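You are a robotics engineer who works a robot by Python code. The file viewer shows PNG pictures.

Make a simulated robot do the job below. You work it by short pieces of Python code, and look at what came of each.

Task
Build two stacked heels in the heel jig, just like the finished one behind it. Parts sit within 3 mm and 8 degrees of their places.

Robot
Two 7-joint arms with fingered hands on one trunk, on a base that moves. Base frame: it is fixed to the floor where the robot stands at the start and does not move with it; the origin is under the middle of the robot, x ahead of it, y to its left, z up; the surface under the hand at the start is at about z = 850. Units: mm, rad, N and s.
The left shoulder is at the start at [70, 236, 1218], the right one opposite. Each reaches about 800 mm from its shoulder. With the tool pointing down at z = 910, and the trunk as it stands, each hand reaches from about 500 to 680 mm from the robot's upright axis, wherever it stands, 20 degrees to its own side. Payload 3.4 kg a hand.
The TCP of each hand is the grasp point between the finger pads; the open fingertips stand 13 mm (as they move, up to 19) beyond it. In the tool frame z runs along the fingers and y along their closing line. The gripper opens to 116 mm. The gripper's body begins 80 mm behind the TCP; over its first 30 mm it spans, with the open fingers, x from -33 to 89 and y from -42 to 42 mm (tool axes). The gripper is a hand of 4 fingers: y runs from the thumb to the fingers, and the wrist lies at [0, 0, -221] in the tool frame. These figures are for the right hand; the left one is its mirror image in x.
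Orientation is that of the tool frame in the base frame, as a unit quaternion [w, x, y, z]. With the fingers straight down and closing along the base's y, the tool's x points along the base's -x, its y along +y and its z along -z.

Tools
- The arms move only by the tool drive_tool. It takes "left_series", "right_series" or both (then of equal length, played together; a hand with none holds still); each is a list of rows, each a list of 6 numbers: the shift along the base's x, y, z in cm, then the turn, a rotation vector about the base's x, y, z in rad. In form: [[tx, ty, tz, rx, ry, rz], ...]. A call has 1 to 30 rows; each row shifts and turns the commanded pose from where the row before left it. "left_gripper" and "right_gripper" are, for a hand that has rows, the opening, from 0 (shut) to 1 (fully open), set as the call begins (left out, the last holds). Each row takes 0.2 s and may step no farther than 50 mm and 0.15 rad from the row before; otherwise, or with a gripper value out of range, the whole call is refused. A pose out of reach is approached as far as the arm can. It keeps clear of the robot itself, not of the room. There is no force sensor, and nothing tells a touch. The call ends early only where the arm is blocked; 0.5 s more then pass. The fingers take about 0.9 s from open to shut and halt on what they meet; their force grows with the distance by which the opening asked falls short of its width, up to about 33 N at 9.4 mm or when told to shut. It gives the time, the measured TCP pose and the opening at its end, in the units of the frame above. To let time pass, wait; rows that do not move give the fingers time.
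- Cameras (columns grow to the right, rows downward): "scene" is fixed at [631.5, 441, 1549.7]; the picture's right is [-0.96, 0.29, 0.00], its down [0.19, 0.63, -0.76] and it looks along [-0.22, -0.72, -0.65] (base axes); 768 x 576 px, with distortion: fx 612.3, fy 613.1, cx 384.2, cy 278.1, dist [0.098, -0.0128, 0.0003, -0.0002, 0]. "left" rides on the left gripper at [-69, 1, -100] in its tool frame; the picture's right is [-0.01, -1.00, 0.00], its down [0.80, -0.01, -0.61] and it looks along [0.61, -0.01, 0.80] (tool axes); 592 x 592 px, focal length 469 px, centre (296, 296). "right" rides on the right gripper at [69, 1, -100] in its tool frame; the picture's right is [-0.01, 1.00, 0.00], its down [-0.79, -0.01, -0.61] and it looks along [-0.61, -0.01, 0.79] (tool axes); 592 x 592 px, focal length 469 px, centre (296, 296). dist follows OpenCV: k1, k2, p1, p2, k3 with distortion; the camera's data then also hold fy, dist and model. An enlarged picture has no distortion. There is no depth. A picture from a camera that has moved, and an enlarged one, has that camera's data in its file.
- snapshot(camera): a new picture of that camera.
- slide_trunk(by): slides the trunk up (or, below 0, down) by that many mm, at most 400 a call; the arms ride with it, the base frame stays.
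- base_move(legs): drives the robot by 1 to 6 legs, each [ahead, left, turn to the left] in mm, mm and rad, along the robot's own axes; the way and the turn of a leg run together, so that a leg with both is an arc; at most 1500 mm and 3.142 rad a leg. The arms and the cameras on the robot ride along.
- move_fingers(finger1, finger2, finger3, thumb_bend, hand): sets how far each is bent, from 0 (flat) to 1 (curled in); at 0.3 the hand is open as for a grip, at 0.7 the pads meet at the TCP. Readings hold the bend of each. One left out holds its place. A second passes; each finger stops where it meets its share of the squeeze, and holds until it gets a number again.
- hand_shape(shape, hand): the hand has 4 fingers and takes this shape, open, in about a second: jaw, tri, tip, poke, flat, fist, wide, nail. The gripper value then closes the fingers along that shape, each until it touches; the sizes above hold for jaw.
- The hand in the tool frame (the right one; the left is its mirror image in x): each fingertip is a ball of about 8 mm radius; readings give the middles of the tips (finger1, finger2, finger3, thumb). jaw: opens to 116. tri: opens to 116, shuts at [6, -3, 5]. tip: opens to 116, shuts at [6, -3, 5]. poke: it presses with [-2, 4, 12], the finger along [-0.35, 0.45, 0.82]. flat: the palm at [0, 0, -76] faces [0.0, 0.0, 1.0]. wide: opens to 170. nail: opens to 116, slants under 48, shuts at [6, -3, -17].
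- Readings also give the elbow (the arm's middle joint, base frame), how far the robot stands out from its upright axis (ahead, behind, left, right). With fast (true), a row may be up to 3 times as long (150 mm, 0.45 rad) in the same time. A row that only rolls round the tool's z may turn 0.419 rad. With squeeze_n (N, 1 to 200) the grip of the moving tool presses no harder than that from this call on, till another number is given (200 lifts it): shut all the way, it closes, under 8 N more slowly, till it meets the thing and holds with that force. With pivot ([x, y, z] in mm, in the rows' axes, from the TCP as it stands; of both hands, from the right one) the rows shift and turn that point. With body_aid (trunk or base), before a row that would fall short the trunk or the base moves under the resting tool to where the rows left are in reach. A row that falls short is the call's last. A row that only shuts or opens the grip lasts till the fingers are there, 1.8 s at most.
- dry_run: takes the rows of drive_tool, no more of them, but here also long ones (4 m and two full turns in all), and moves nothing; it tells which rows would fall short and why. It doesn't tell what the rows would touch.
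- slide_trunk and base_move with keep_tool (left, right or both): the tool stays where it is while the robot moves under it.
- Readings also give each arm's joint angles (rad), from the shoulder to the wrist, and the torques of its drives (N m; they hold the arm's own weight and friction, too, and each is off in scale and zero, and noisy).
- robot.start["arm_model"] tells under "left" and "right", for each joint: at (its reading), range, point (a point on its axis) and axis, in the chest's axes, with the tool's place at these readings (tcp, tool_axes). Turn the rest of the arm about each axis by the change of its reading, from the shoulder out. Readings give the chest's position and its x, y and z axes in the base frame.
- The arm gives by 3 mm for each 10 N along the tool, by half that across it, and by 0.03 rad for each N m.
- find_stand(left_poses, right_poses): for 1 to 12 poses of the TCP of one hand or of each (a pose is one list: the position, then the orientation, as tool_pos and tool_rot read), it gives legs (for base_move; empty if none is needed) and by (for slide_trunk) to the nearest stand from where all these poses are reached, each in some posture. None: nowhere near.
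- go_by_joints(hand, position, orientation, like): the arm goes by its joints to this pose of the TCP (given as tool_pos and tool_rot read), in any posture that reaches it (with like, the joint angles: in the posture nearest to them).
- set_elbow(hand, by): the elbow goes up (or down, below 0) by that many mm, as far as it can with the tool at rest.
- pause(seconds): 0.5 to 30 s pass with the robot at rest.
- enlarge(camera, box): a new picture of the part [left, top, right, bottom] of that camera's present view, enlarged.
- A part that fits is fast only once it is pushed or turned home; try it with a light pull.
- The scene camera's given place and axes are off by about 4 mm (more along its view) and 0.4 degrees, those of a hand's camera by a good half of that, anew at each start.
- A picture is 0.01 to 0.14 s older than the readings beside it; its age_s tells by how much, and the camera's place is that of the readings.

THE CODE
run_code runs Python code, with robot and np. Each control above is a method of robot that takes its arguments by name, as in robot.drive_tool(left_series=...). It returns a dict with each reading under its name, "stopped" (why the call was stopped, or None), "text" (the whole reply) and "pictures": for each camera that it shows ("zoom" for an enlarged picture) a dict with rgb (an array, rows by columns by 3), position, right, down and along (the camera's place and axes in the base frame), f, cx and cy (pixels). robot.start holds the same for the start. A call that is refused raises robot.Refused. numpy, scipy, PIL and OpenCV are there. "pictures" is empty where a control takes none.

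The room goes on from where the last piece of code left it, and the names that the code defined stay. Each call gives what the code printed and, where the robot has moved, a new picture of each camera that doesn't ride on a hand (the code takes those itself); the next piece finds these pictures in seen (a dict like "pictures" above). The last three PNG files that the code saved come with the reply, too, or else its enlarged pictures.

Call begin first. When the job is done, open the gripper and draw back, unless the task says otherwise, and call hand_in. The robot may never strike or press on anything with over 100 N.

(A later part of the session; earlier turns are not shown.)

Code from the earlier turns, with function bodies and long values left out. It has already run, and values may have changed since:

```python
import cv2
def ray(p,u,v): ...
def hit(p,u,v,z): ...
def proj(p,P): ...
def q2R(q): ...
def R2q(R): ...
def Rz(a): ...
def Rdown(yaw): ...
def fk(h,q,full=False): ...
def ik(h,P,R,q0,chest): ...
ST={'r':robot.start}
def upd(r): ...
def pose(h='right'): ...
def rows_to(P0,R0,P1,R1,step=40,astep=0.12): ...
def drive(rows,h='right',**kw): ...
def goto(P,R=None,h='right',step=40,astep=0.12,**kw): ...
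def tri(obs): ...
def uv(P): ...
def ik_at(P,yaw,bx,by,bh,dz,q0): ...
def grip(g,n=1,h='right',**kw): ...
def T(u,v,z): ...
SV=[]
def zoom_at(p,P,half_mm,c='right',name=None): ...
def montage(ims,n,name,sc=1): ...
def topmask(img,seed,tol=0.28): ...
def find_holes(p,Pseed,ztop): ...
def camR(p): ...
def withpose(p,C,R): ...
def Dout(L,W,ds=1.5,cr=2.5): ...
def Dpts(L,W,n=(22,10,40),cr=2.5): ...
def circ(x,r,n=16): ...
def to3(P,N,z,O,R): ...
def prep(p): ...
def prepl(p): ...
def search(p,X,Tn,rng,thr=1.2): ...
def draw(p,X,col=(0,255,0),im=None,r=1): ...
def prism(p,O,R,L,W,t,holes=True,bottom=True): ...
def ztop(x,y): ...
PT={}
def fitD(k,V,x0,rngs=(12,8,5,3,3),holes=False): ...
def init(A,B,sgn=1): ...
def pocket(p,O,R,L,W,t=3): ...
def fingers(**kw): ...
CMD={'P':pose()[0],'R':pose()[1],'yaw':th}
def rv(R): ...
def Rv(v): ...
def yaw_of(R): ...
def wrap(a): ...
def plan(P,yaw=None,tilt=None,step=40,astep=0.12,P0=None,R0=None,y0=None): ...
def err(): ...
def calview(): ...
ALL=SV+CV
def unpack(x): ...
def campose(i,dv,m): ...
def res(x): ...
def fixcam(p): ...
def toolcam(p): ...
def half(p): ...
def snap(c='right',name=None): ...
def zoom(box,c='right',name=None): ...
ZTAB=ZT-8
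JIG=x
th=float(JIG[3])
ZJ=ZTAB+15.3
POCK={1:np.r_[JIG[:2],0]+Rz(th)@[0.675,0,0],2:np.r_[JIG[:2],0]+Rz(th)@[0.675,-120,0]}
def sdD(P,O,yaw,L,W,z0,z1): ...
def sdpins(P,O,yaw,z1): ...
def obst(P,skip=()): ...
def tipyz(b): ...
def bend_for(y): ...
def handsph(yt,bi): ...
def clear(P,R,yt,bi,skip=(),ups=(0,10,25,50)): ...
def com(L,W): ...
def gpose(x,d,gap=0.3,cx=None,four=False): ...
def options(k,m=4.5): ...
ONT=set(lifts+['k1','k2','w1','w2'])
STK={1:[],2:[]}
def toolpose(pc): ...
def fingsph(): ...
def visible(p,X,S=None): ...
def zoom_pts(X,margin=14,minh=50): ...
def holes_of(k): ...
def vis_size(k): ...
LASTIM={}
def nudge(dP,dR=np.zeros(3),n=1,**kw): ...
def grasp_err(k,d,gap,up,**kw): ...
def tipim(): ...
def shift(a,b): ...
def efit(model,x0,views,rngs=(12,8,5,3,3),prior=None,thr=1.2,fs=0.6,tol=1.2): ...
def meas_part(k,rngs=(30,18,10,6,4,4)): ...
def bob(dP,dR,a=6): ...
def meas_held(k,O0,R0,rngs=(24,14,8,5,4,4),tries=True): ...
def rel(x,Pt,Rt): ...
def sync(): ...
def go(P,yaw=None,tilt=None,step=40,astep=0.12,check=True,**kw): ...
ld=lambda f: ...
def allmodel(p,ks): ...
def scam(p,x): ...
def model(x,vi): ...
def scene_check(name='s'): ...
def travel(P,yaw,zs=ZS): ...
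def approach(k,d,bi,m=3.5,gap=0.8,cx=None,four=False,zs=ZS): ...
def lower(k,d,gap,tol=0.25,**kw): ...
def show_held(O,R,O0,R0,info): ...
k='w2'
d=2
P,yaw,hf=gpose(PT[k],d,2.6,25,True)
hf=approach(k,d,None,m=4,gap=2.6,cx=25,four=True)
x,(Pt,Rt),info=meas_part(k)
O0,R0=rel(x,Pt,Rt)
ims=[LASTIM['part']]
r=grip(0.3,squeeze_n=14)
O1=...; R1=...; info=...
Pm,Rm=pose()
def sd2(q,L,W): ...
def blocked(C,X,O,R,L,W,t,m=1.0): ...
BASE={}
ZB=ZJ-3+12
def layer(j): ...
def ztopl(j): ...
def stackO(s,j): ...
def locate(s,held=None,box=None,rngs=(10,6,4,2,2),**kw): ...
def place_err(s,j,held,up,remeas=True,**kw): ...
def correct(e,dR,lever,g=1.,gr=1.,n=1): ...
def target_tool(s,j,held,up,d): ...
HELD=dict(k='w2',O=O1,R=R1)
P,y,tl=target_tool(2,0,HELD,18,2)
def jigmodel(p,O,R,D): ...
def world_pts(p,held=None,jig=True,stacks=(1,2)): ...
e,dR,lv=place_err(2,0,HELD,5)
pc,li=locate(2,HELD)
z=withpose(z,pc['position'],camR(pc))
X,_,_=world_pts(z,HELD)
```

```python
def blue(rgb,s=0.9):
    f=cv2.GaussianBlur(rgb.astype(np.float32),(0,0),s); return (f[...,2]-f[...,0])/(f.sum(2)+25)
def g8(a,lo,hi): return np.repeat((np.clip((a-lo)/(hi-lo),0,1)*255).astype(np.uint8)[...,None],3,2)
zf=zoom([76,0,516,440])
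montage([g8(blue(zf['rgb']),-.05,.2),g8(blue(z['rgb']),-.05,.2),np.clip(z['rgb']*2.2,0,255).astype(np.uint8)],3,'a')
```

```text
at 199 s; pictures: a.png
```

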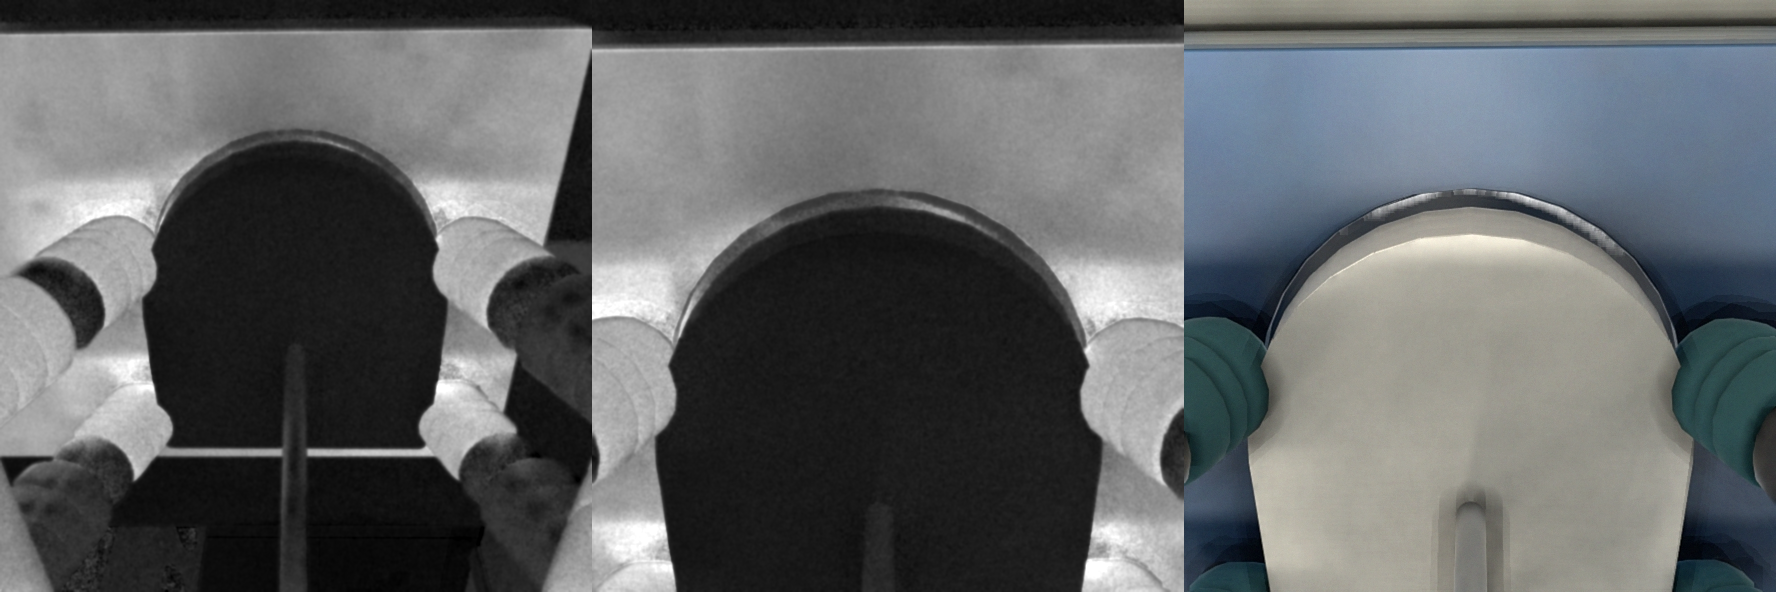

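```python
def prepb(p):
    if 'bl' not in p: p['bl']=np.repeat((blue(p['rgb'])*200)[...,None],3,2).astype(np.float32)
    return p['bl']
def asblue(p):
    q=dict(p); q['ln']=prepb(p); return q
def jigmodel(p,O,R,D):
    L,W,sp,x0,x1,y0,y1=D; P,N=Dpts(L,W,n=(22,10,50),cr=4)
    n1,n2=150,64; ys=np.linspace(y0+2,y1-2,n1); xs=np.linspace(x0+2,x1-2,n2)
    PP=np.vstack([P,P-[0,sp],np.c_[x0+0*ys,ys],np.c_[x1+0*ys,ys],np.c_[xs,y0+0*xs],np.c_[xs,y1+0*xs]])
    NN=np.vstack([-N,-N,np.tile([-1,0],(n1,1)),np.tile([1,0],(n1,1)),np.tile([0,-1],(n2,1)),np.tile([0,1],(n2,1))])
    a,b=to3(PP,NN,0,O,R); d=p['position']-a; dn=((np.c_[NN,0*NN[:,0]]@R.T)*d).sum(1)
    a[dn>0,2]-=3
    return a,b,np.ones(len(a),bool)
V=[ALL[i]['pb'] for i in (0,1,9,10,11,12,13,15)]+[e_['zb'][kk] for kk in ('p1','p2') for e_ in SV if kk in e_['zb']]
V=[asblue(v) for v in V]
def model(x,vi): return (V[vi],)+jigmodel(V[vi],x[:3],Rz(x[3]),x[4:])
x,info=efit(model,JIG,len(V),rngs=(4,3,2,2),thr=3); print(x.round(3),info,JIG.round(3))
JIG=x; ZJ=x[2]; th=float(x[3]); ZB=ZJ+9
POCK={1:np.r_[JIG[:2],0]+Rz(th)@[(JIG[4]-63)/2,0,0],2:np.r_[JIG[:2],0]+Rz(th)@[(JIG[4]-63)/2,-JIG[6],0]}
def world_pts(p,held=None,jig=True,stacks=(1,2)):
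    Xs=[];Ts=[];Vs=[];tag=[]
    if jig:
        X,Tn,v=jigmodel(p,JIG[:3],Rz(th),JIG[4:]); n=92
        for s in (1,2):
            if STK[s]: v[(s-1)*n:s*n]=False
        Xs.append(X);Ts.append(Tn);Vs.append(v);tag.append(np.full(len(X),-1))
    for s in stacks:
        for j in range(len(STK[s])):
            L,W,t=layer(j); O,R=stackO(s,j); P,N=Dpts(L-.1,W-.1); X,Tn=to3(P,N,0,O,R); v=np.ones(len(X),bool)
            if j<len(STK[s])-1: v&=~(N[:,0]<-.9)
            Xs.append(X);Ts.append(Tn);Vs.append(v);tag.append(np.full(len(X),s*100+j))
    X=np.vstack(Xs);Tn=np.vstack(Ts);v=np.concatenate(Vs);tag=np.concatenate(tag); C=p['position']
    v&=visible(p,X)
    for s in (1,2):
        for j in range(len(STK[s])): v&=~blocked(C,X,*stackO(s,j),*layer(j),m=0.5)
    if held:
        Pt,Rt=toolpose(p); v&=~blocked(C,X,Pt+Rt@held['O'],Rt@held['R'],*PT[held['k']][4:7],m=0.7)
    a=proj(p,X); H_,W_=p['rgb'].shape[:2]; v&=(a>5).all(1)&(a[:,0]<W_-6)&(a[:,1]<H_-6)
    return X[v],Tn[v],tag[v]
def locate(s,held=None,box=None,rngs=(9,6,4,2,2),**kw):
    p=fixcam(snap() if box is None else zoom(box)); prepl(p); pb=asblue(p); piv=np.r_[POCK[s][:2],ZJ]; R0_=camR(p); C0=p['position']
    def cam(x,q=p): return withpose(q,piv+Rv(x[3:])@(C0-piv)+x[:3],Rv(x[3:])@R0_)
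    def prior(x): return np.r_[(cam(x)['position']-C0)/0.7*0.7,x[3:]/0.0012*0.7]
    best=None
    for o in [(0,0,0),(1,0,0),(-1,0,0),(0,1,0),(0,-1,0),(0,0,1.2),(0,0,-1.2)]:
        x=np.r_[o,0,0,0].astype(float)
        for rg in (rngs[:2],rngs[2:]):
            X,Tn,tag=world_pts(cam(x),held,**kw); G=[m for m in(tag<0,tag>=0)]; Q=[pb,p]
            if not G[1].any(): G=G[:1]
            elif not G[0].any(): G=G[1:];Q=Q[1:]
            def pr(x): 
                r=prior(x); return np.repeat(r/3,9)
            x,info=efit(lambda x,vi:(cam(x,Q[vi]),X[G[vi]],Tn[G[vi]],np.ones(G[vi].sum(),bool)),x,len(G),rngs=rg,prior=pr,thr=1.2,fs=0.5,tol=0.9)
        if best is None or info['inl']/info['n']>best[1]['inl']/best[1]['n']: best=(x,info,X)
        if info['inl']>0.75*info['n']: break
    x,info,X=best; pc=cam(x); LASTIM['loc']=draw(pc,X,r=.6); info['x']=np.r_[(pc['position']-C0).round(1),(x[3:]*1000).round(1)].tolist()
    return pc,info
e,dR,lv=place_err(2,0,HELD,5)
e,dR,lv=place_err(2,0,HELD,5,box=[76,0,516,440])
pc,li=locate(2,HELD,box=[76,0,516,440]); z=zoom([150,0,450,300]); z=withpose(z,pc['position'],camR(pc)); X,_,_=world_pts(z,HELD)
montage([LASTIM['loc'],draw(z,X,r=.7)],2,'a')
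```

```text
[ 4.11551e+02 -2.21935e+02  8.65096e+02 -1.64000e-01  6.47120e+01
  5.97840e+01  1.20077e+02 -1.48730e+01  7.98070e+01 -1.69960e+02
  4.98370e+01] {'inl': 3237, 'n': 7344, 'rms': 0.36} [ 4.11708e+02 -2.22001e+02  8.64697e+02 -1.64000e-01  6.43500e+01
  5.94000e+01  1.20052e+02 -1.52330e+01  7.97010e+01 -1.70014e+02
  5.00050e+01]
w2 up 5 e [ 0.38 -0.3  -0.16] dR [-7.6  0.1  7.9] O [-25.15  -0.68   2.78] {'inl': 149, 'n': 196, 'rms': 0.25, 'x': [0.0, 0.2, 2.4, -0.2, 0.4, -0.7]}
w2 up 5 e [ 0.28 -0.34 -0.24] dR [-6.2  0.9  6.8] O [-25.12  -0.67   2.77] {'inl': 145, 'n': 181, 'rms': 0.26, 'x': [0.0, 0.3, 2.5, -0.7, -0.5, -0.3]}
at 199 s; pictures: a.png
```

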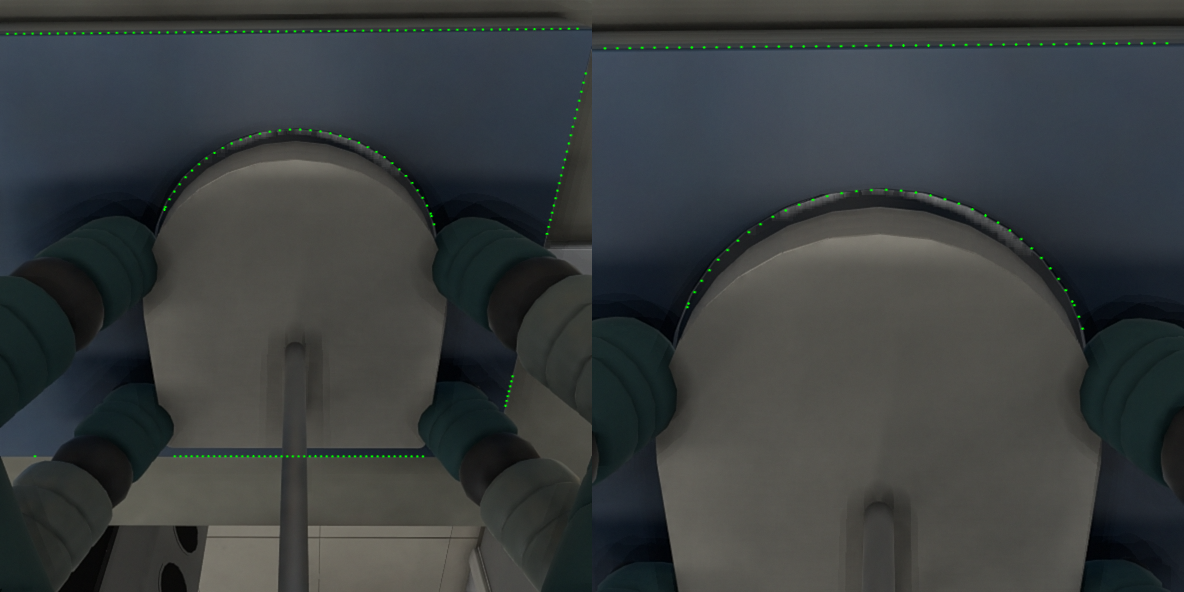

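```python
BX=[76,0,516,440]
correct(e+[0,0,-1],dR,lv,gr=.8)
for i in range(6):
    e,dR,lv=place_err(2,0,HELD,0,box=BX)
    if np.hypot(*e[:2])<0.5 and abs(dR[2])<0.008: break
    correct(np.r_[e[:2]*.8,e[2]+4.0],dR,lv,gr=.6)
for i in range(4):
    nudge(np.r_[e[:2]*.5,-1.2]); e0=e
    e,dR,lv=place_err(2,0,HELD,0,box=BX)
    if e[2]>-1.6: break
montage([LASTIM['loc'],LASTIM['held']],2,'a')
```

```text
w2 up 0 e [-0.49  0.69 -4.27] dR [-6.9 -2.6 -2.4] O [-25.12  -0.66   2.76] {'inl': 121, 'n': 157, 'rms': 0.25, 'x': [1.5, -0.1, -0.1, -0.9, 0.0, -0.7]}
w2 up 0 e [-0.    0.22 -3.24] dR [ 1.2 -4.9 -3.4] O [-25.12  -0.66   2.77] {'inl': 136, 'n': 176, 'rms': 0.28, 'x': [0.3, 0.1, 0.5, -0.9, -0.4, 2.0]}
w2 up 0 e [ 0.68 -0.1  -3.15] dR [ 2.9 -2.9 -2.3] O [-25.13  -0.71   2.76] {'inl': 135, 'n': 178, 'rms': 0.21, 'x': [1.2, 0.8, -0.2, -0.8, -0.9, -0.9]}
w2 up 0 e [ 0.8  -0.07 -3.16] dR [ 3.4 -2.5 -2.1] O [-25.11  -0.74   2.74] {'inl': 138, 'n': 178, 'rms': 0.19, 'x': [1.2, 0.8, -0.2, -0.8, -0.8, -1.0]}
w2 up 0 e [ 0.75 -0.11 -3.06] dR [ 2.5 -1.1 -2. ] O [-25.12  -0.63   2.73] {'inl': 138, 'n': 178, 'rms': 0.19, 'x': [1.2, 0.8, -0.2, -0.6, -0.8, -1.0]}
w2 up 0 e [ 0.72 -0.21 -3.04] dR [ 2.7 -2.2 -2.6] O [-25.15  -0.56   2.72] {'inl': 145, 'n': 178, 'rms': 0.21, 'x': [1.2, 0.9, -0.2, -0.8, -1.1, -1.0]}
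at 202 s; pictures: scene, a.png
```

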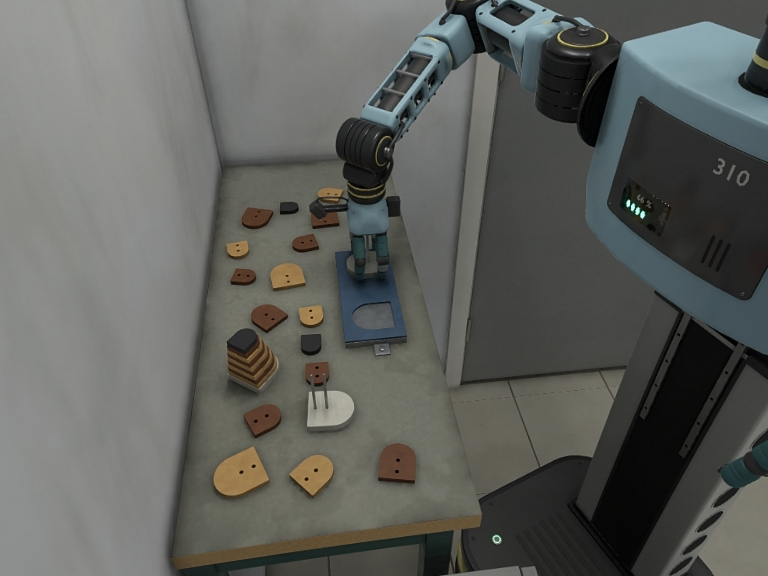

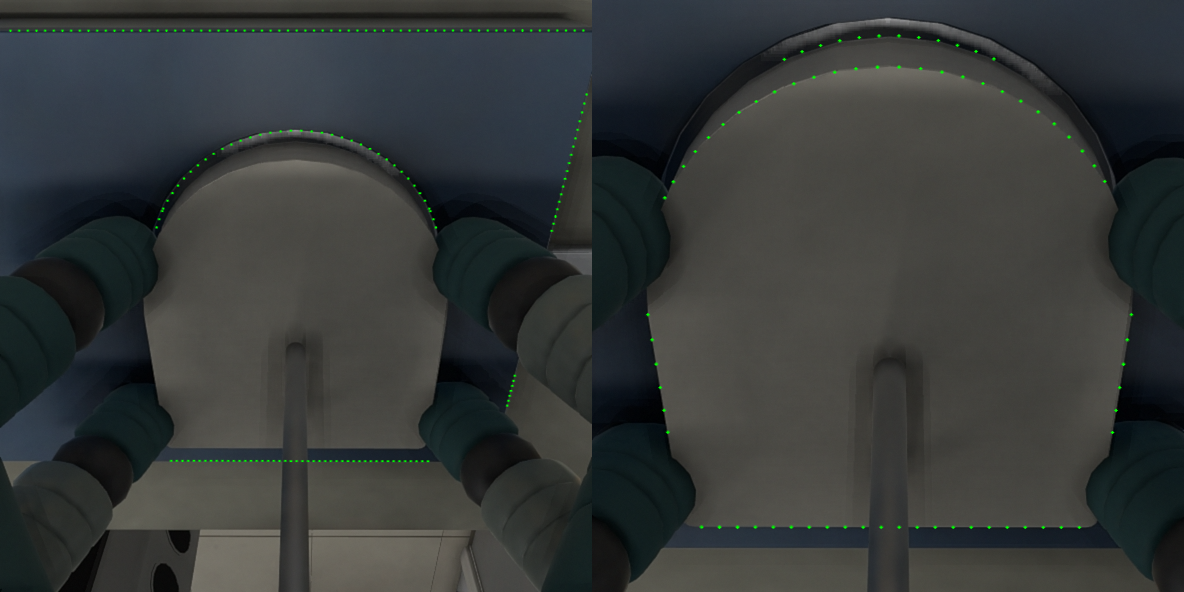

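```python
nudge(np.array([-0.3,0,4.0]))
e,dR,lv=place_err(2,0,HELD,0,box=BX)
for i in range(10):
    ok=np.hypot(e[0]+0.15,e[1])<0.45 and abs(dR[2])<0.01
    if e[2]>-2.5: break
    if ok: nudge(np.array([0,0,-1.0]))
    else: nudge(np.r_[(e[0]+.15)*.7,e[1]*.7,0.8 if e[2]>-3.3 else 0],np.r_[0,0,dR[2]*.5])
    e,dR,lv=place_err(2,0,HELD,0,box=BX)
montage([LASTIM['loc'],LASTIM['held']],2,'a')
```

```text
w2 up 0 e [ 0.23 -0.32 -3.04] dR [ 3.  -5.1 -2.2] O [-25.16  -0.58   2.72] {'inl': 148, 'n': 176, 'rms': 0.22, 'x': [-0.3, -0.9, 0.0, -0.6, -0.7, 1.4]}
w2 up 0 e [-0.97 -0.12 -4.35] dR [ 1.6 -6.1 -1.9] O [-25.13  -0.6    2.69] {'inl': 132, 'n': 144, 'rms': 0.19, 'x': [0.7, -0.0, -0.4, -0.6, 0.0, 0.4]}
w2 up 0 e [-0.86 -0.19 -4.62] dR [ 1.6 -5.7 -1.6] O [-25.14  -0.6    2.69] {'inl': 139, 'n': 148, 'rms': 0.24, 'x': [0.7, 0.0, -0.3, -0.7, -0.0, 0.4]}
w2 up 0 e [ 0.14  0.19 -3.52] dR [ 4.  -1.1  6.3] O [-25.14  -0.61   2.7 ] {'inl': 147, 'n': 179, 'rms': 0.29, 'x': [0.9, -1.1, 0.1, -1.4, -0.6, -0.1]}
w2 up 0 e [ 0.51  0.48 -3.06] dR [ 5.4 -2.8  1.5] O [-25.34  -0.54   2.71] {'inl': 144, 'n': 176, 'rms': 0.31, 'x': [0.9, -1.0, 0.1, -1.3, -1.1, 0.1]}
w2 up 0 e [ 0.56  0.54 -3.6 ] dR [ 5.1 -3.7  1.4] O [-25.31  -0.55   2.69] {'inl': 99, 'n': 129, 'rms': 0.29, 'x': [1.1, -1.1, 0.6, -0.2, 0.2, 0.1]}
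w2 up 0 e [-0.55 -1.09 -3.29] dR [3.9 0.4 2.2] O [-25.29  -0.54   2.67] {'inl': 133, 'n': 170, 'rms': 0.28, 'x': [0.3, 0.2, 0.4, -1.3, 0.0, -1.5]}
w2 up 0 e [-0.18 -0.76 -3.52] dR [ 3.5 -0.6  1.9] O [-25.3   -0.54   2.65] {'inl': 131, 'n': 174, 'rms': 0.29, 'x': [0.2, 0.4, 0.4, -1.6, -0.5, -1.6]}
w2 up 0 e [-0.09 -0.49 -3.55] dR [ 5.9 -1.5  1.1] O [-25.31  -0.53   2.68] {'inl': 140, 'n': 172, 'rms': 0.28, 'x': [1.2, 0.3, 0.5, -0.9, -0.5, -1.2]}
w2 up 0 e [-0.5   0.28 -3.76] dR [ 3.9 -3.6  1.5] O [-25.29  -0.54   2.65] {'inl': 117, 'n': 147, 'rms': 0.24, 'x': [-0.3, 0.6, -0.1, -0.5, 0.4, -1.2]}
w2 up 0 e [ 0.04 -0.02 -3.73] dR [ 4.  -2.2 -4.9] O [-25.31  -0.56   2.68] {'inl': 153, 'n': 178, 'rms': 0.29, 'x': [-0.4, -0.1, 2.0, -1.8, -0.1, -2.0]}
at 208 s; pictures: scene, a.png
```

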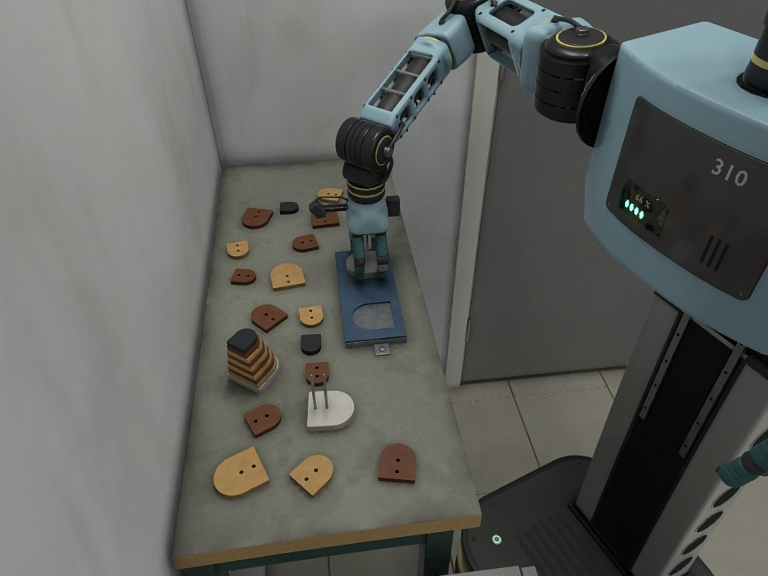

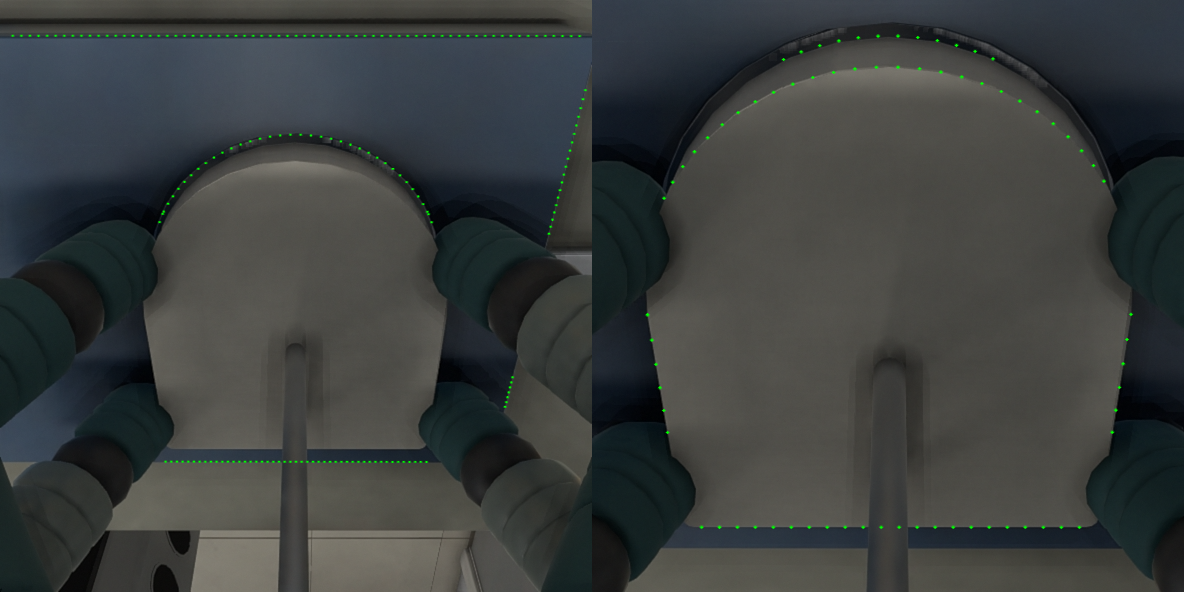

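```python
for i in range(6):
    ok=np.hypot(e[0],e[1])<0.5
    if ok and e[2]>-3.2: break
    if ok: nudge(np.array([0,0,-0.6]))
    else: nudge(np.r_[e[0]*.6,e[1]*.6,0.5 if e[2]>-3.2 else 0])
    e,dR,lv=place_err(2,0,HELD,0,box=BX)
if np.hypot(*e[:2])<0.55:
    r=grip(0.56); print(r['right_gripper_width'],r['right_fingertips'])
    e,dR,lv=place_err(2,0,HELD,0,box=BX)
montage([LASTIM['loc'],LASTIM['held']],2,'a')
```

```text
w2 up 0 e [-0.11 -0.07 -3.52] dR [ 3.1 -2.6 -5.7] O [-25.28  -0.55   2.65] {'inl': 136, 'n': 178, 'rms': 0.2, 'x': [-0.3, -0.1, 1.9, -1.0, 0.1, -2.2]}
w2 up 0 e [ 0.05  0.3  -3.12] dR [ 4.4 -1.2 -7.1] O [-25.31  -0.56   2.69] {'inl': 132, 'n': 176, 'rms': 0.29, 'x': [-0.3, -0.1, 1.9, -1.3, 0.2, -1.6]}
52.6 [[18.9, 32.2, 3.7], [-19.0, 34.1, 3.6], [-18.5, -35.2, 3.3], [18.2, -35.0, 4.2]]
w2 up 0 e [ 0.01 -0.75 -0.23] dR [  4.9   0.6 -24.4] O [-25.1   -1.09   5.48] {'inl': 124, 'n': 173, 'rms': 0.21, 'x': [1.7, 0.7, 0.8, -0.2, -0.3, 1.1]}
at 211 s; pictures: scene, a.png
```

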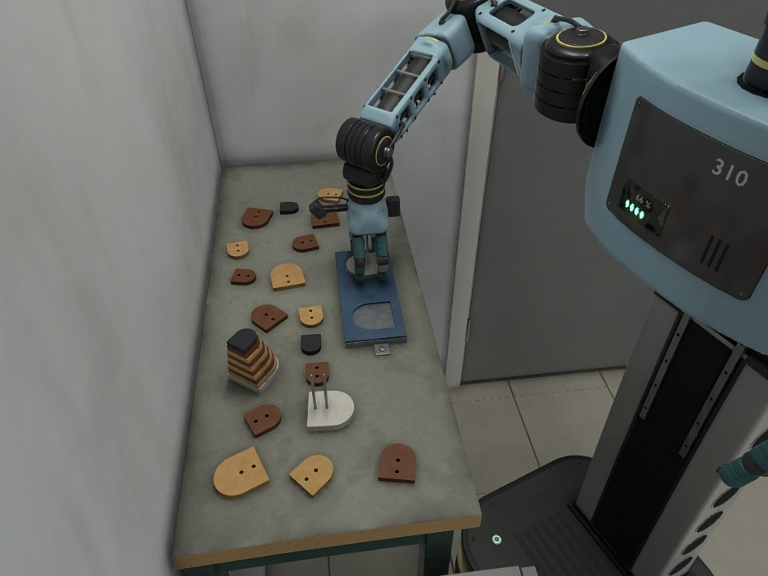

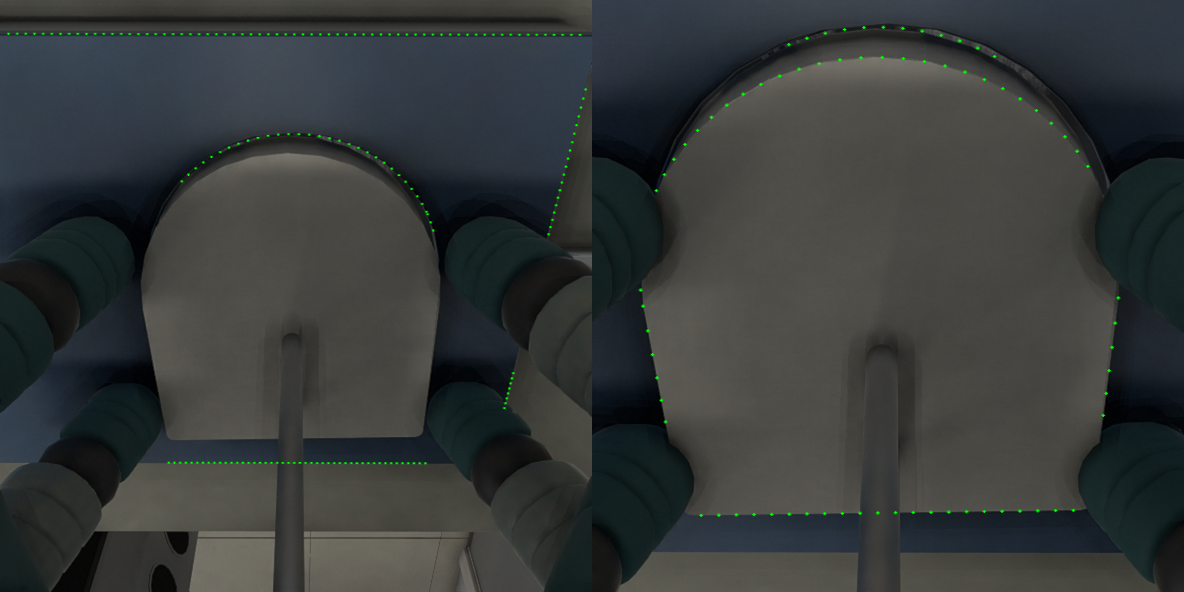

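```python
r=grip(0.64,2); print(r['right_gripper_width'],r['right_fingertips'])
nudge(np.array([0,0,30.]),n=3); nudge(np.array([0,0,60.]),n=3)
STK[2]=['w2']; BASE[2]=np.r_[POCK[2][:2],th+0.02]
def meas_layer(s,j,pc,x0=None,dof=6):
    """pose of layer j of stack s; returns offsets against its seat"""
    L,W,t=layer(j); k=STK[s][j]; Lv,Wv,tv=vis_size(k); O,R=stackO(s,j); P,N=Dpts(L,W)
    a=proj(pc,to3(P,N,0,O,R)[0]); lo=a.min(0)-22; hi=a.max(0)+22; h=min(max((hi-lo).max()/2,70),296); c=np.clip((lo+hi)/2,h,592-h)
    p=withpose(zoom([c[0]-h,c[1]-h,c[0]+h,c[1]+h]),pc['position'],camR(pc))
    vis=visible(p,prism(p,O,R,Lv,Wv,tv,False,False)[0]); piv=O+R@[18,0,0]
    def model(y,vi):
        Rn=Rv(y[3:])@R; X,Tn,v=prism(p,piv+y[:3]-Rn@[18,0,0],Rn,Lv,Wv,tv,False,False); return p,X,Tn,v&vis
    best=None
    for o in [np.zeros(6),[0,0,2,0,0,0],[0,0,5,0,0,0],[.7,0,0,0,0,0],[-.7,0,0,0,0,0]]:
        y,info=efit(model,np.array(o,float),1,rngs=(9,6,4,3),tol=1.5,prior=lambda y:np.repeat(y[3:5]/0.02,4))
        if best is None or info['inl']>best[1]['inl']: best=(y,info)
        if info['inl']>.85*info['n']: break
    y,info=best; _,X,_,v=model(y,0); im=draw(p,X[v],r=.8)
    Ob,Rb=stackO(s,0); LASTIM['layer']=draw(p,[Ob+Rb@[px,0,69.5] for px in(10,26)],(255,0,0),im,r=2)
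    print('layer',s,j,k,'off',y[:3].round(2),'rot deg',np.degrees(y[3:]).round(1),info)
    return y,info
def meas_base(s):
    pc,li=locate(s,None,stacks=()); print(li)
    y,info=meas_layer(s,0,pc); O,R=stackO(s,0); yw=BASE[s][2]+y[5]
    On=O+R@[18,0,0]+y[:3]-Rz(yw)@[18,0,0]; BASE[s]=np.r_[On[:2],yw]; print('base',s,((On-POCK[s])@Rz(th))[:2].round(2),np.degrees(yw-th).round(2))
    return pc
pc=meas_base(2); pc=meas_base(2)
Ob,Rb=stackO(2,0); tips=[Ob+Rb@[px,0,69.5] for px in(10,26)]
z=withpose(zoom_at(pc,np.mean(tips,0),20),pc['position'],camR(pc))
montage([LASTIM['loc'],LASTIM['layer'],draw(z,tips,(255,0,0),r=2)],3,'a')
```

```text
73.8 [[19.3, 46.7, 4.9], [-19.0, 46.2, 3.8], [-18.7, -47.2, 3.5], [18.4, -44.8, 3.8]]
{'inl': 165, 'n': 181, 'rms': 0.25, 'x': [1.4, -0.2, 0.0, -0.7, -0.5, -0.4]}
layer 2 0 w2 off [-0.31 -0.14 -0.52] rot deg [-0.1 -0.1  0.1] {'inl': 76, 'n': 82, 'rms': 0.31}
base 2 [-0.28 -0.22] 1.25
{'inl': 164, 'n': 181, 'rms': 0.24, 'x': [1.3, -0.2, 0.0, -0.7, -0.6, -0.3]}
layer 2 0 w2 off [ 0.01  0.   -0.52] rot deg [-0.1 -0.   0. ] {'inl': 76, 'n': 82, 'rms': 0.31}
base 2 [-0.28 -0.22] 1.26
at 214 s; pictures: scene, a.png
```

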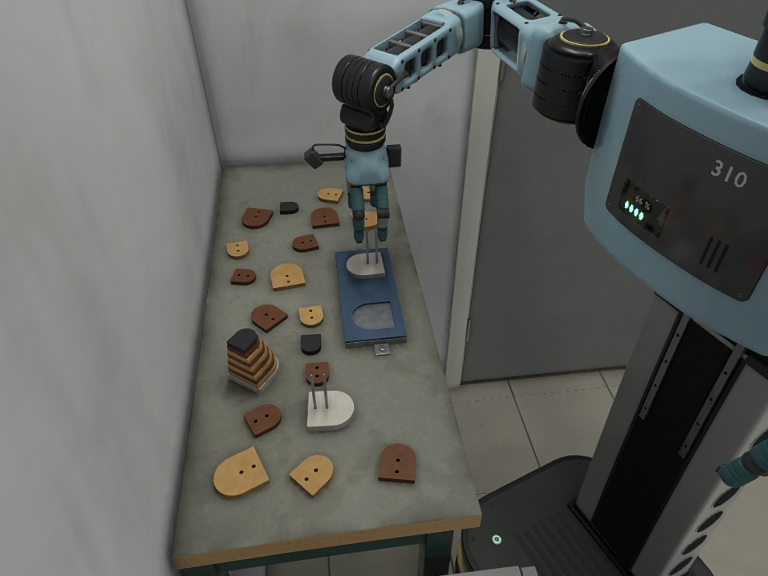

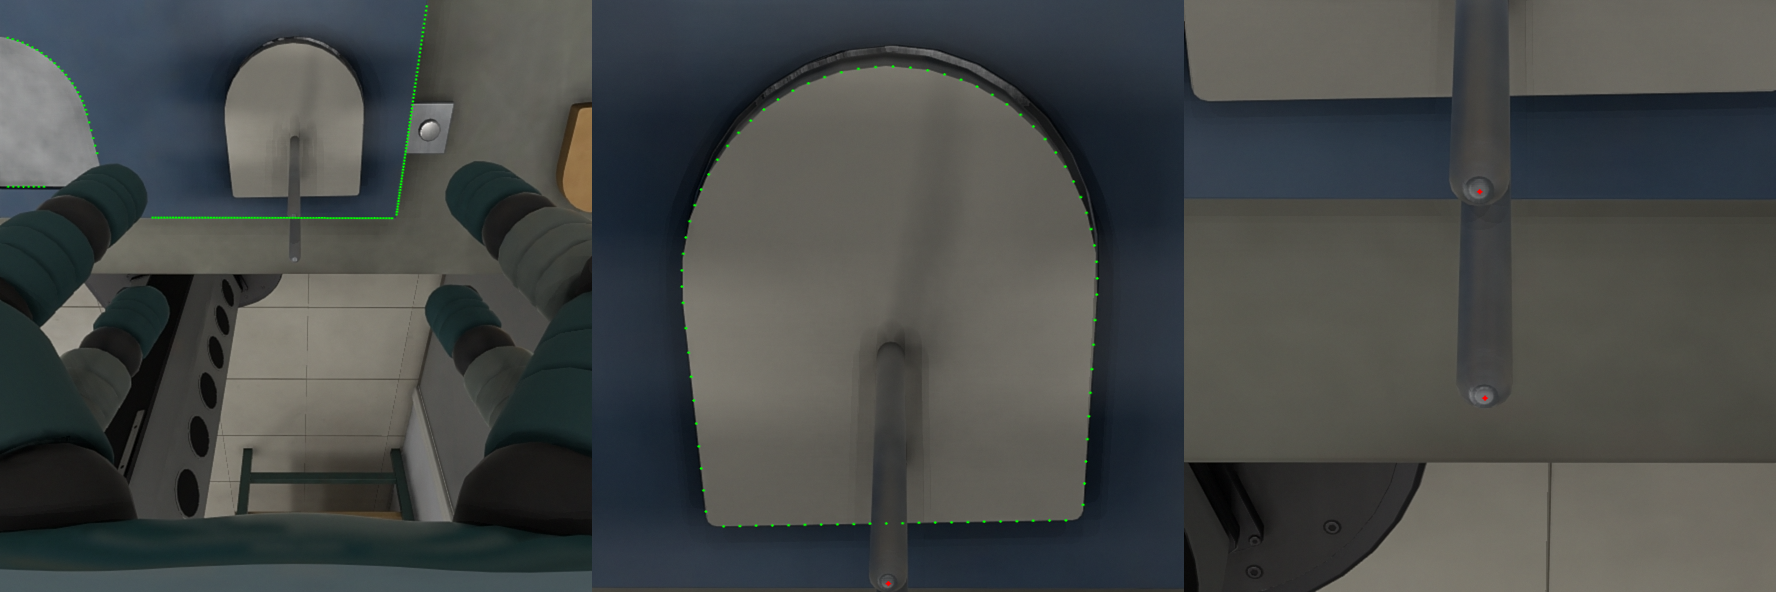

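```python
ZB=ZJ+8.5
for d in (0,2):
    for cx in (24,25,26):
        P,yaw,hf=gpose(PT['w1'],d,3.0,cx,True); S=handsph(hf+8+3,None); W_=S[:,:3]@Rdown(yaw).T+P
        print(d,cx,{a:round(float((b_-S[:,3]).min()),1) for a,b_ in obst(W_,('w1',)).items() if (b_-S[:,3]).min()<30})
k='w1';d=0
sync()
hf=approach(k,d,None,m=3,gap=3.0,cx=25,four=True)
montage([LASTIM['part'],snap()['rgb']],2,'a')
```

```text
0 24 {'w1pins': 8.1, 't2': 21.7, 'b5': 0.1}
0 25 {'w1pins': 8.0, 't2': 21.5, 'b5': -0.1}
0 26 {'w1pins': 8.0, 't2': 21.4, 'b5': -0.2}
2 24 {'w1pins': 8.1, 't2': 21.7, 'b5': 0.1}
2 25 {'w1pins': 8.0, 't2': 21.5, 'b5': -0.1}
2 26 {'w1pins': 8.0, 't2': 21.4, 'b5': -0.2}
w1 clear (-0.1, 'b5') yaw 3.07
[1.48, 0.721, -1.74, 1.696, -1.67, 1.349, -0.15] [[19.1, 40.2, 4.5], [-18.9, 39.6, 5.5], [-18.5, -40.0, 5.3], [17.7, -40.1, 5.3]]
w1 up 16 dP [ -2.24   1.69 -25.63] dR [-2.8 -2.3  1.6] {'inl': 77, 'n': 82, 'rms': 0.36} [ 0.4 -0.7 -0.2] 0.0008
w1 up 16 dP [-0.03 -0.74  0.34] dR [1.7 2.5 3. ] {'inl': 74, 'n': 82, 'rms': 0.46} [-0.1 -0.5 -0.5] 0.004
at 225 s; pictures: scene, a.png
```

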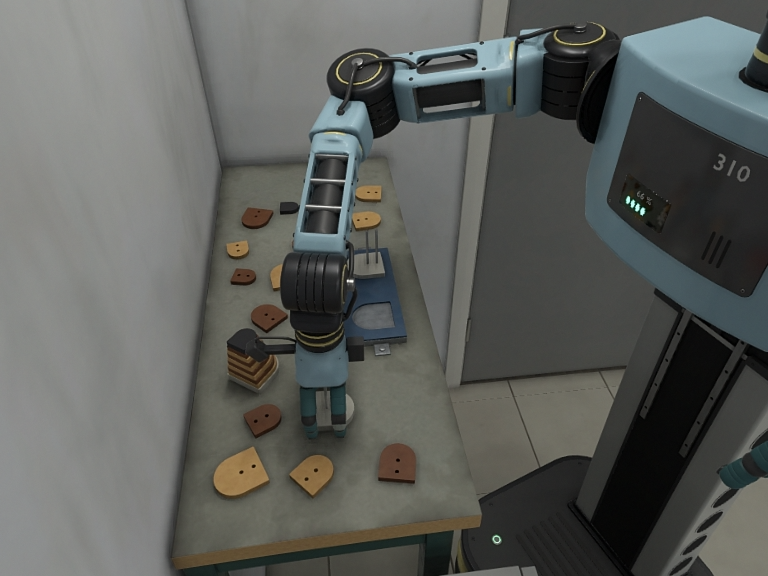

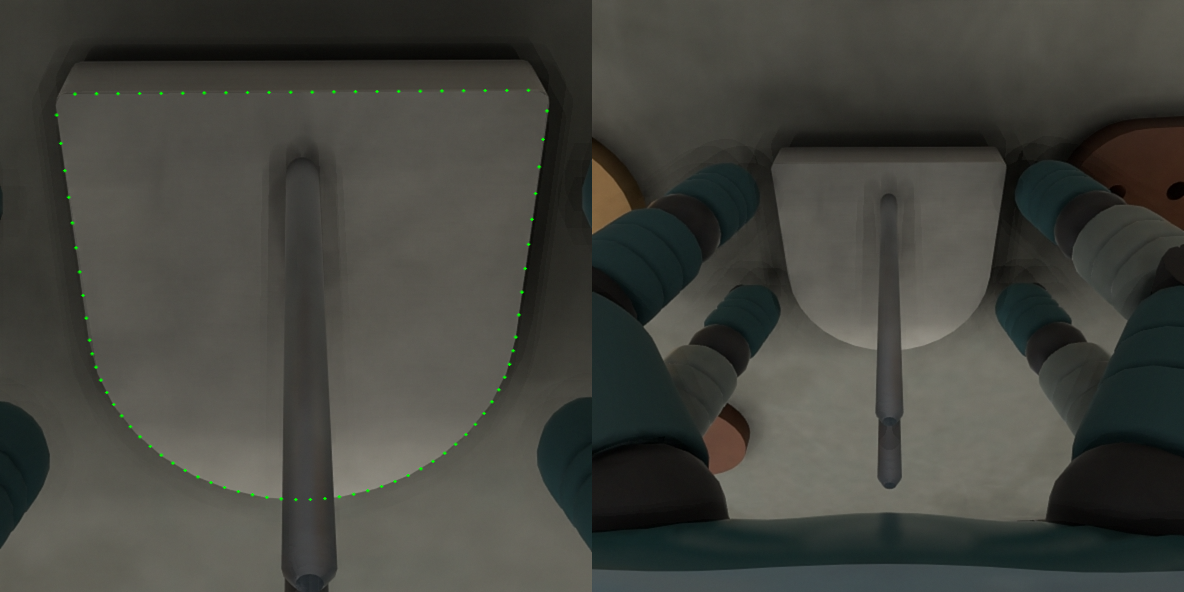

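```python
for i in range(5):
    dP,dR=grasp_err(k,d,3.1,0,cx=25,four=True); dP=dP+T(0,1.3,0)
    if dP[2]>-0.3 and np.hypot(*dP[:2])<1.2: break
    nudge(np.r_[dP[:2]*0.8,min(dP[2]-0.1,0) if i else dP[2]+1.5])
x,(Pt,Rt),info=meas_part(k); O0,R0=rel(x,Pt,Rt); print('O0',O0); ims=[snap()['rgb']]
r=grip(0.3,squeeze_n=14); print(r['right_gripper_width'],r['right_fingertips'])
O1,R1,info=meas_held(k,O0,R0,tries=False); show_held(O1,R1,O0,R0,info)
nudge(np.array([0,0,9.]),n=3)
for w in (0,2):
    if w: upd(robot.pause(seconds=w))
    O1,R1,info=meas_held(k,O1,R1,tries=False); show_held(O1,R1,O0,R0,info)
ims.append(LASTIM['held']); Pm,Rm=pose(); print((Pm+Rm@O1)[2]-ZTAB-12)
montage(ims,2,'a')
```

```text
w1 up 0 dP [ 1.08 -0.15 -3.8 ] dR [ 2.7  4.7 -1.3] {'inl': 70, 'n': 82, 'rms': 0.45} [-0.7  0.3  0. ] -0.0016
w1 up 0 dP [ 0.44 -2.34 -1.76] dR [ 1.9  4.2 -2. ] {'inl': 68, 'n': 77, 'rms': 0.33} [0.8 0.6 0.2] -0.0029
w1 up 0 dP [-0.27 -1.76 -0.22] dR [0.8 3.8 2.7] {'inl': 74, 'n': 81, 'rms': 0.52} [-0.   0.7  0.2] 0.0016
O0 [25.12447235  1.68718874  4.44378077]
50.9 [[18.8, 35.0, 4.7], [-18.9, 33.0, 4.6], [-19.4, -31.9, 4.0], [18.2, -33.3, 4.1]]
t 227.3 dO [-0.63 -2.17  1.26] rot [-1.2 -1.6 -0.4] {'inl': 68, 'n': 82, 'rms': 0.36} [[-18.9, 33.0, 4.6], [-19.4, -31.9, 4.0]]
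t 228.2 dO [-0.29 -0.97 -0.1 ] rot [ 0.8 -0.5  0.3] {'inl': 67, 'n': 83, 'rms': 0.24} [[-18.9, 33.0, 4.6], [-19.4, -31.9, 4.0]]
t 230.2 dO [-0.29 -1.64 -0.1 ] rot [-0.3 -0.5 -0.1] {'inl': 63, 'n': 82, 'rms': 0.19} [[-18.9, 33.0, 4.6], [-19.4, -31.9, 4.0]]
9.36665662958751
at 230 s; pictures: scene, a.png
```

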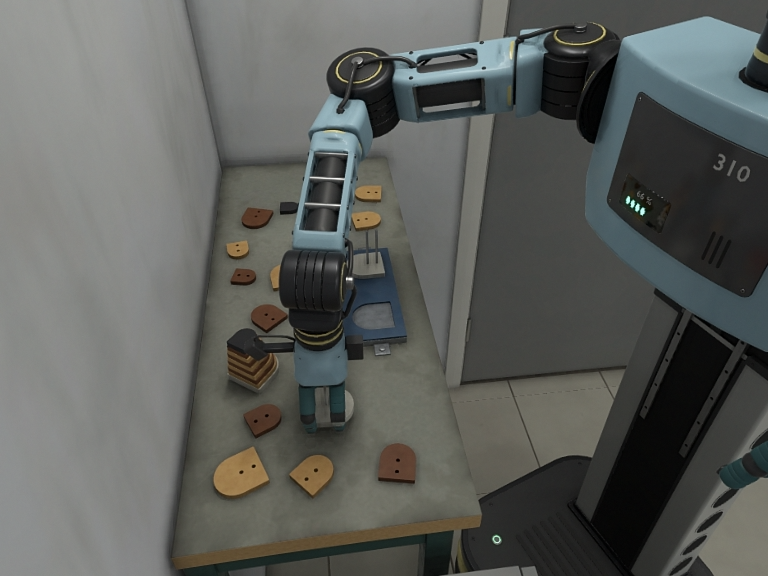

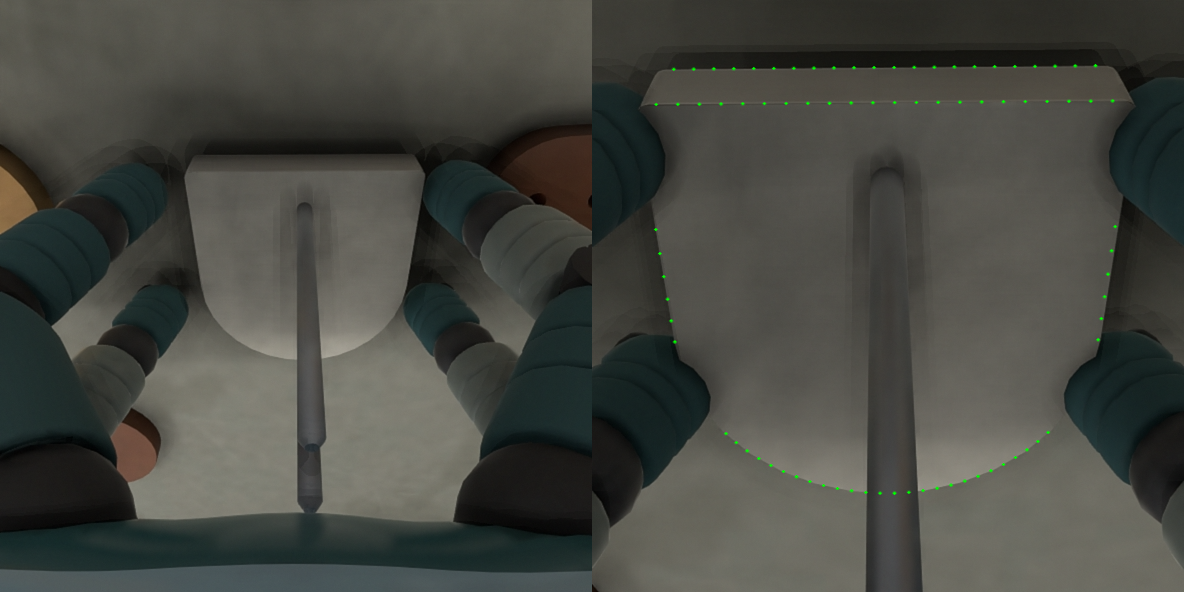

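```python
HELD=dict(k='w1',O=O1,R=R1); ONT.discard('w1')
sync(); go(np.r_[CMD['P'][:2],950],step=20)
P,y,tl=target_tool(1,0,HELD,18,0)
go(np.r_[P[:2]+[20,60],955],th+1.2,tl,step=20,astep=0.1); go(np.r_[P[:2],950],y,tl,step=20,astep=0.1); go(P,y,tl,step=15); print(ST['r']['right_joint angles'])
e,dR,lv=place_err(1,0,HELD,18); i1=LASTIM['loc']
correct(e+[0,0,-8],dR,lv,n=2)
e,dR,lv=place_err(1,0,HELD,10)
montage([i1,LASTIM['loc'],LASTIM['held']],3,'a')
```

```text
[1.356, 1.401, -1.733, 2.283, -1.834, 1.323, 2.845]
w1 up 18 e [-0.7  -0.24 -0.43] dR [15.2 -6.8 11.4] O [25.16  0.66  4.26] {'inl': 121, 'n': 152, 'rms': 0.27, 'x': [0.3, 0.2, 0.0, 0.6, -0.6, -0.2]}
w1 up 10 e [-0.39 -0.3   1.1 ] dR [-9.6 -1.6 -1.3] O [25.27  0.51  4.  ] {'inl': 128, 'n': 167, 'rms': 0.18, 'x': [0.7, 0.8, 0.8, 0.4, -0.7, 1.3]}
at 242 s; pictures: scene, a.png
```

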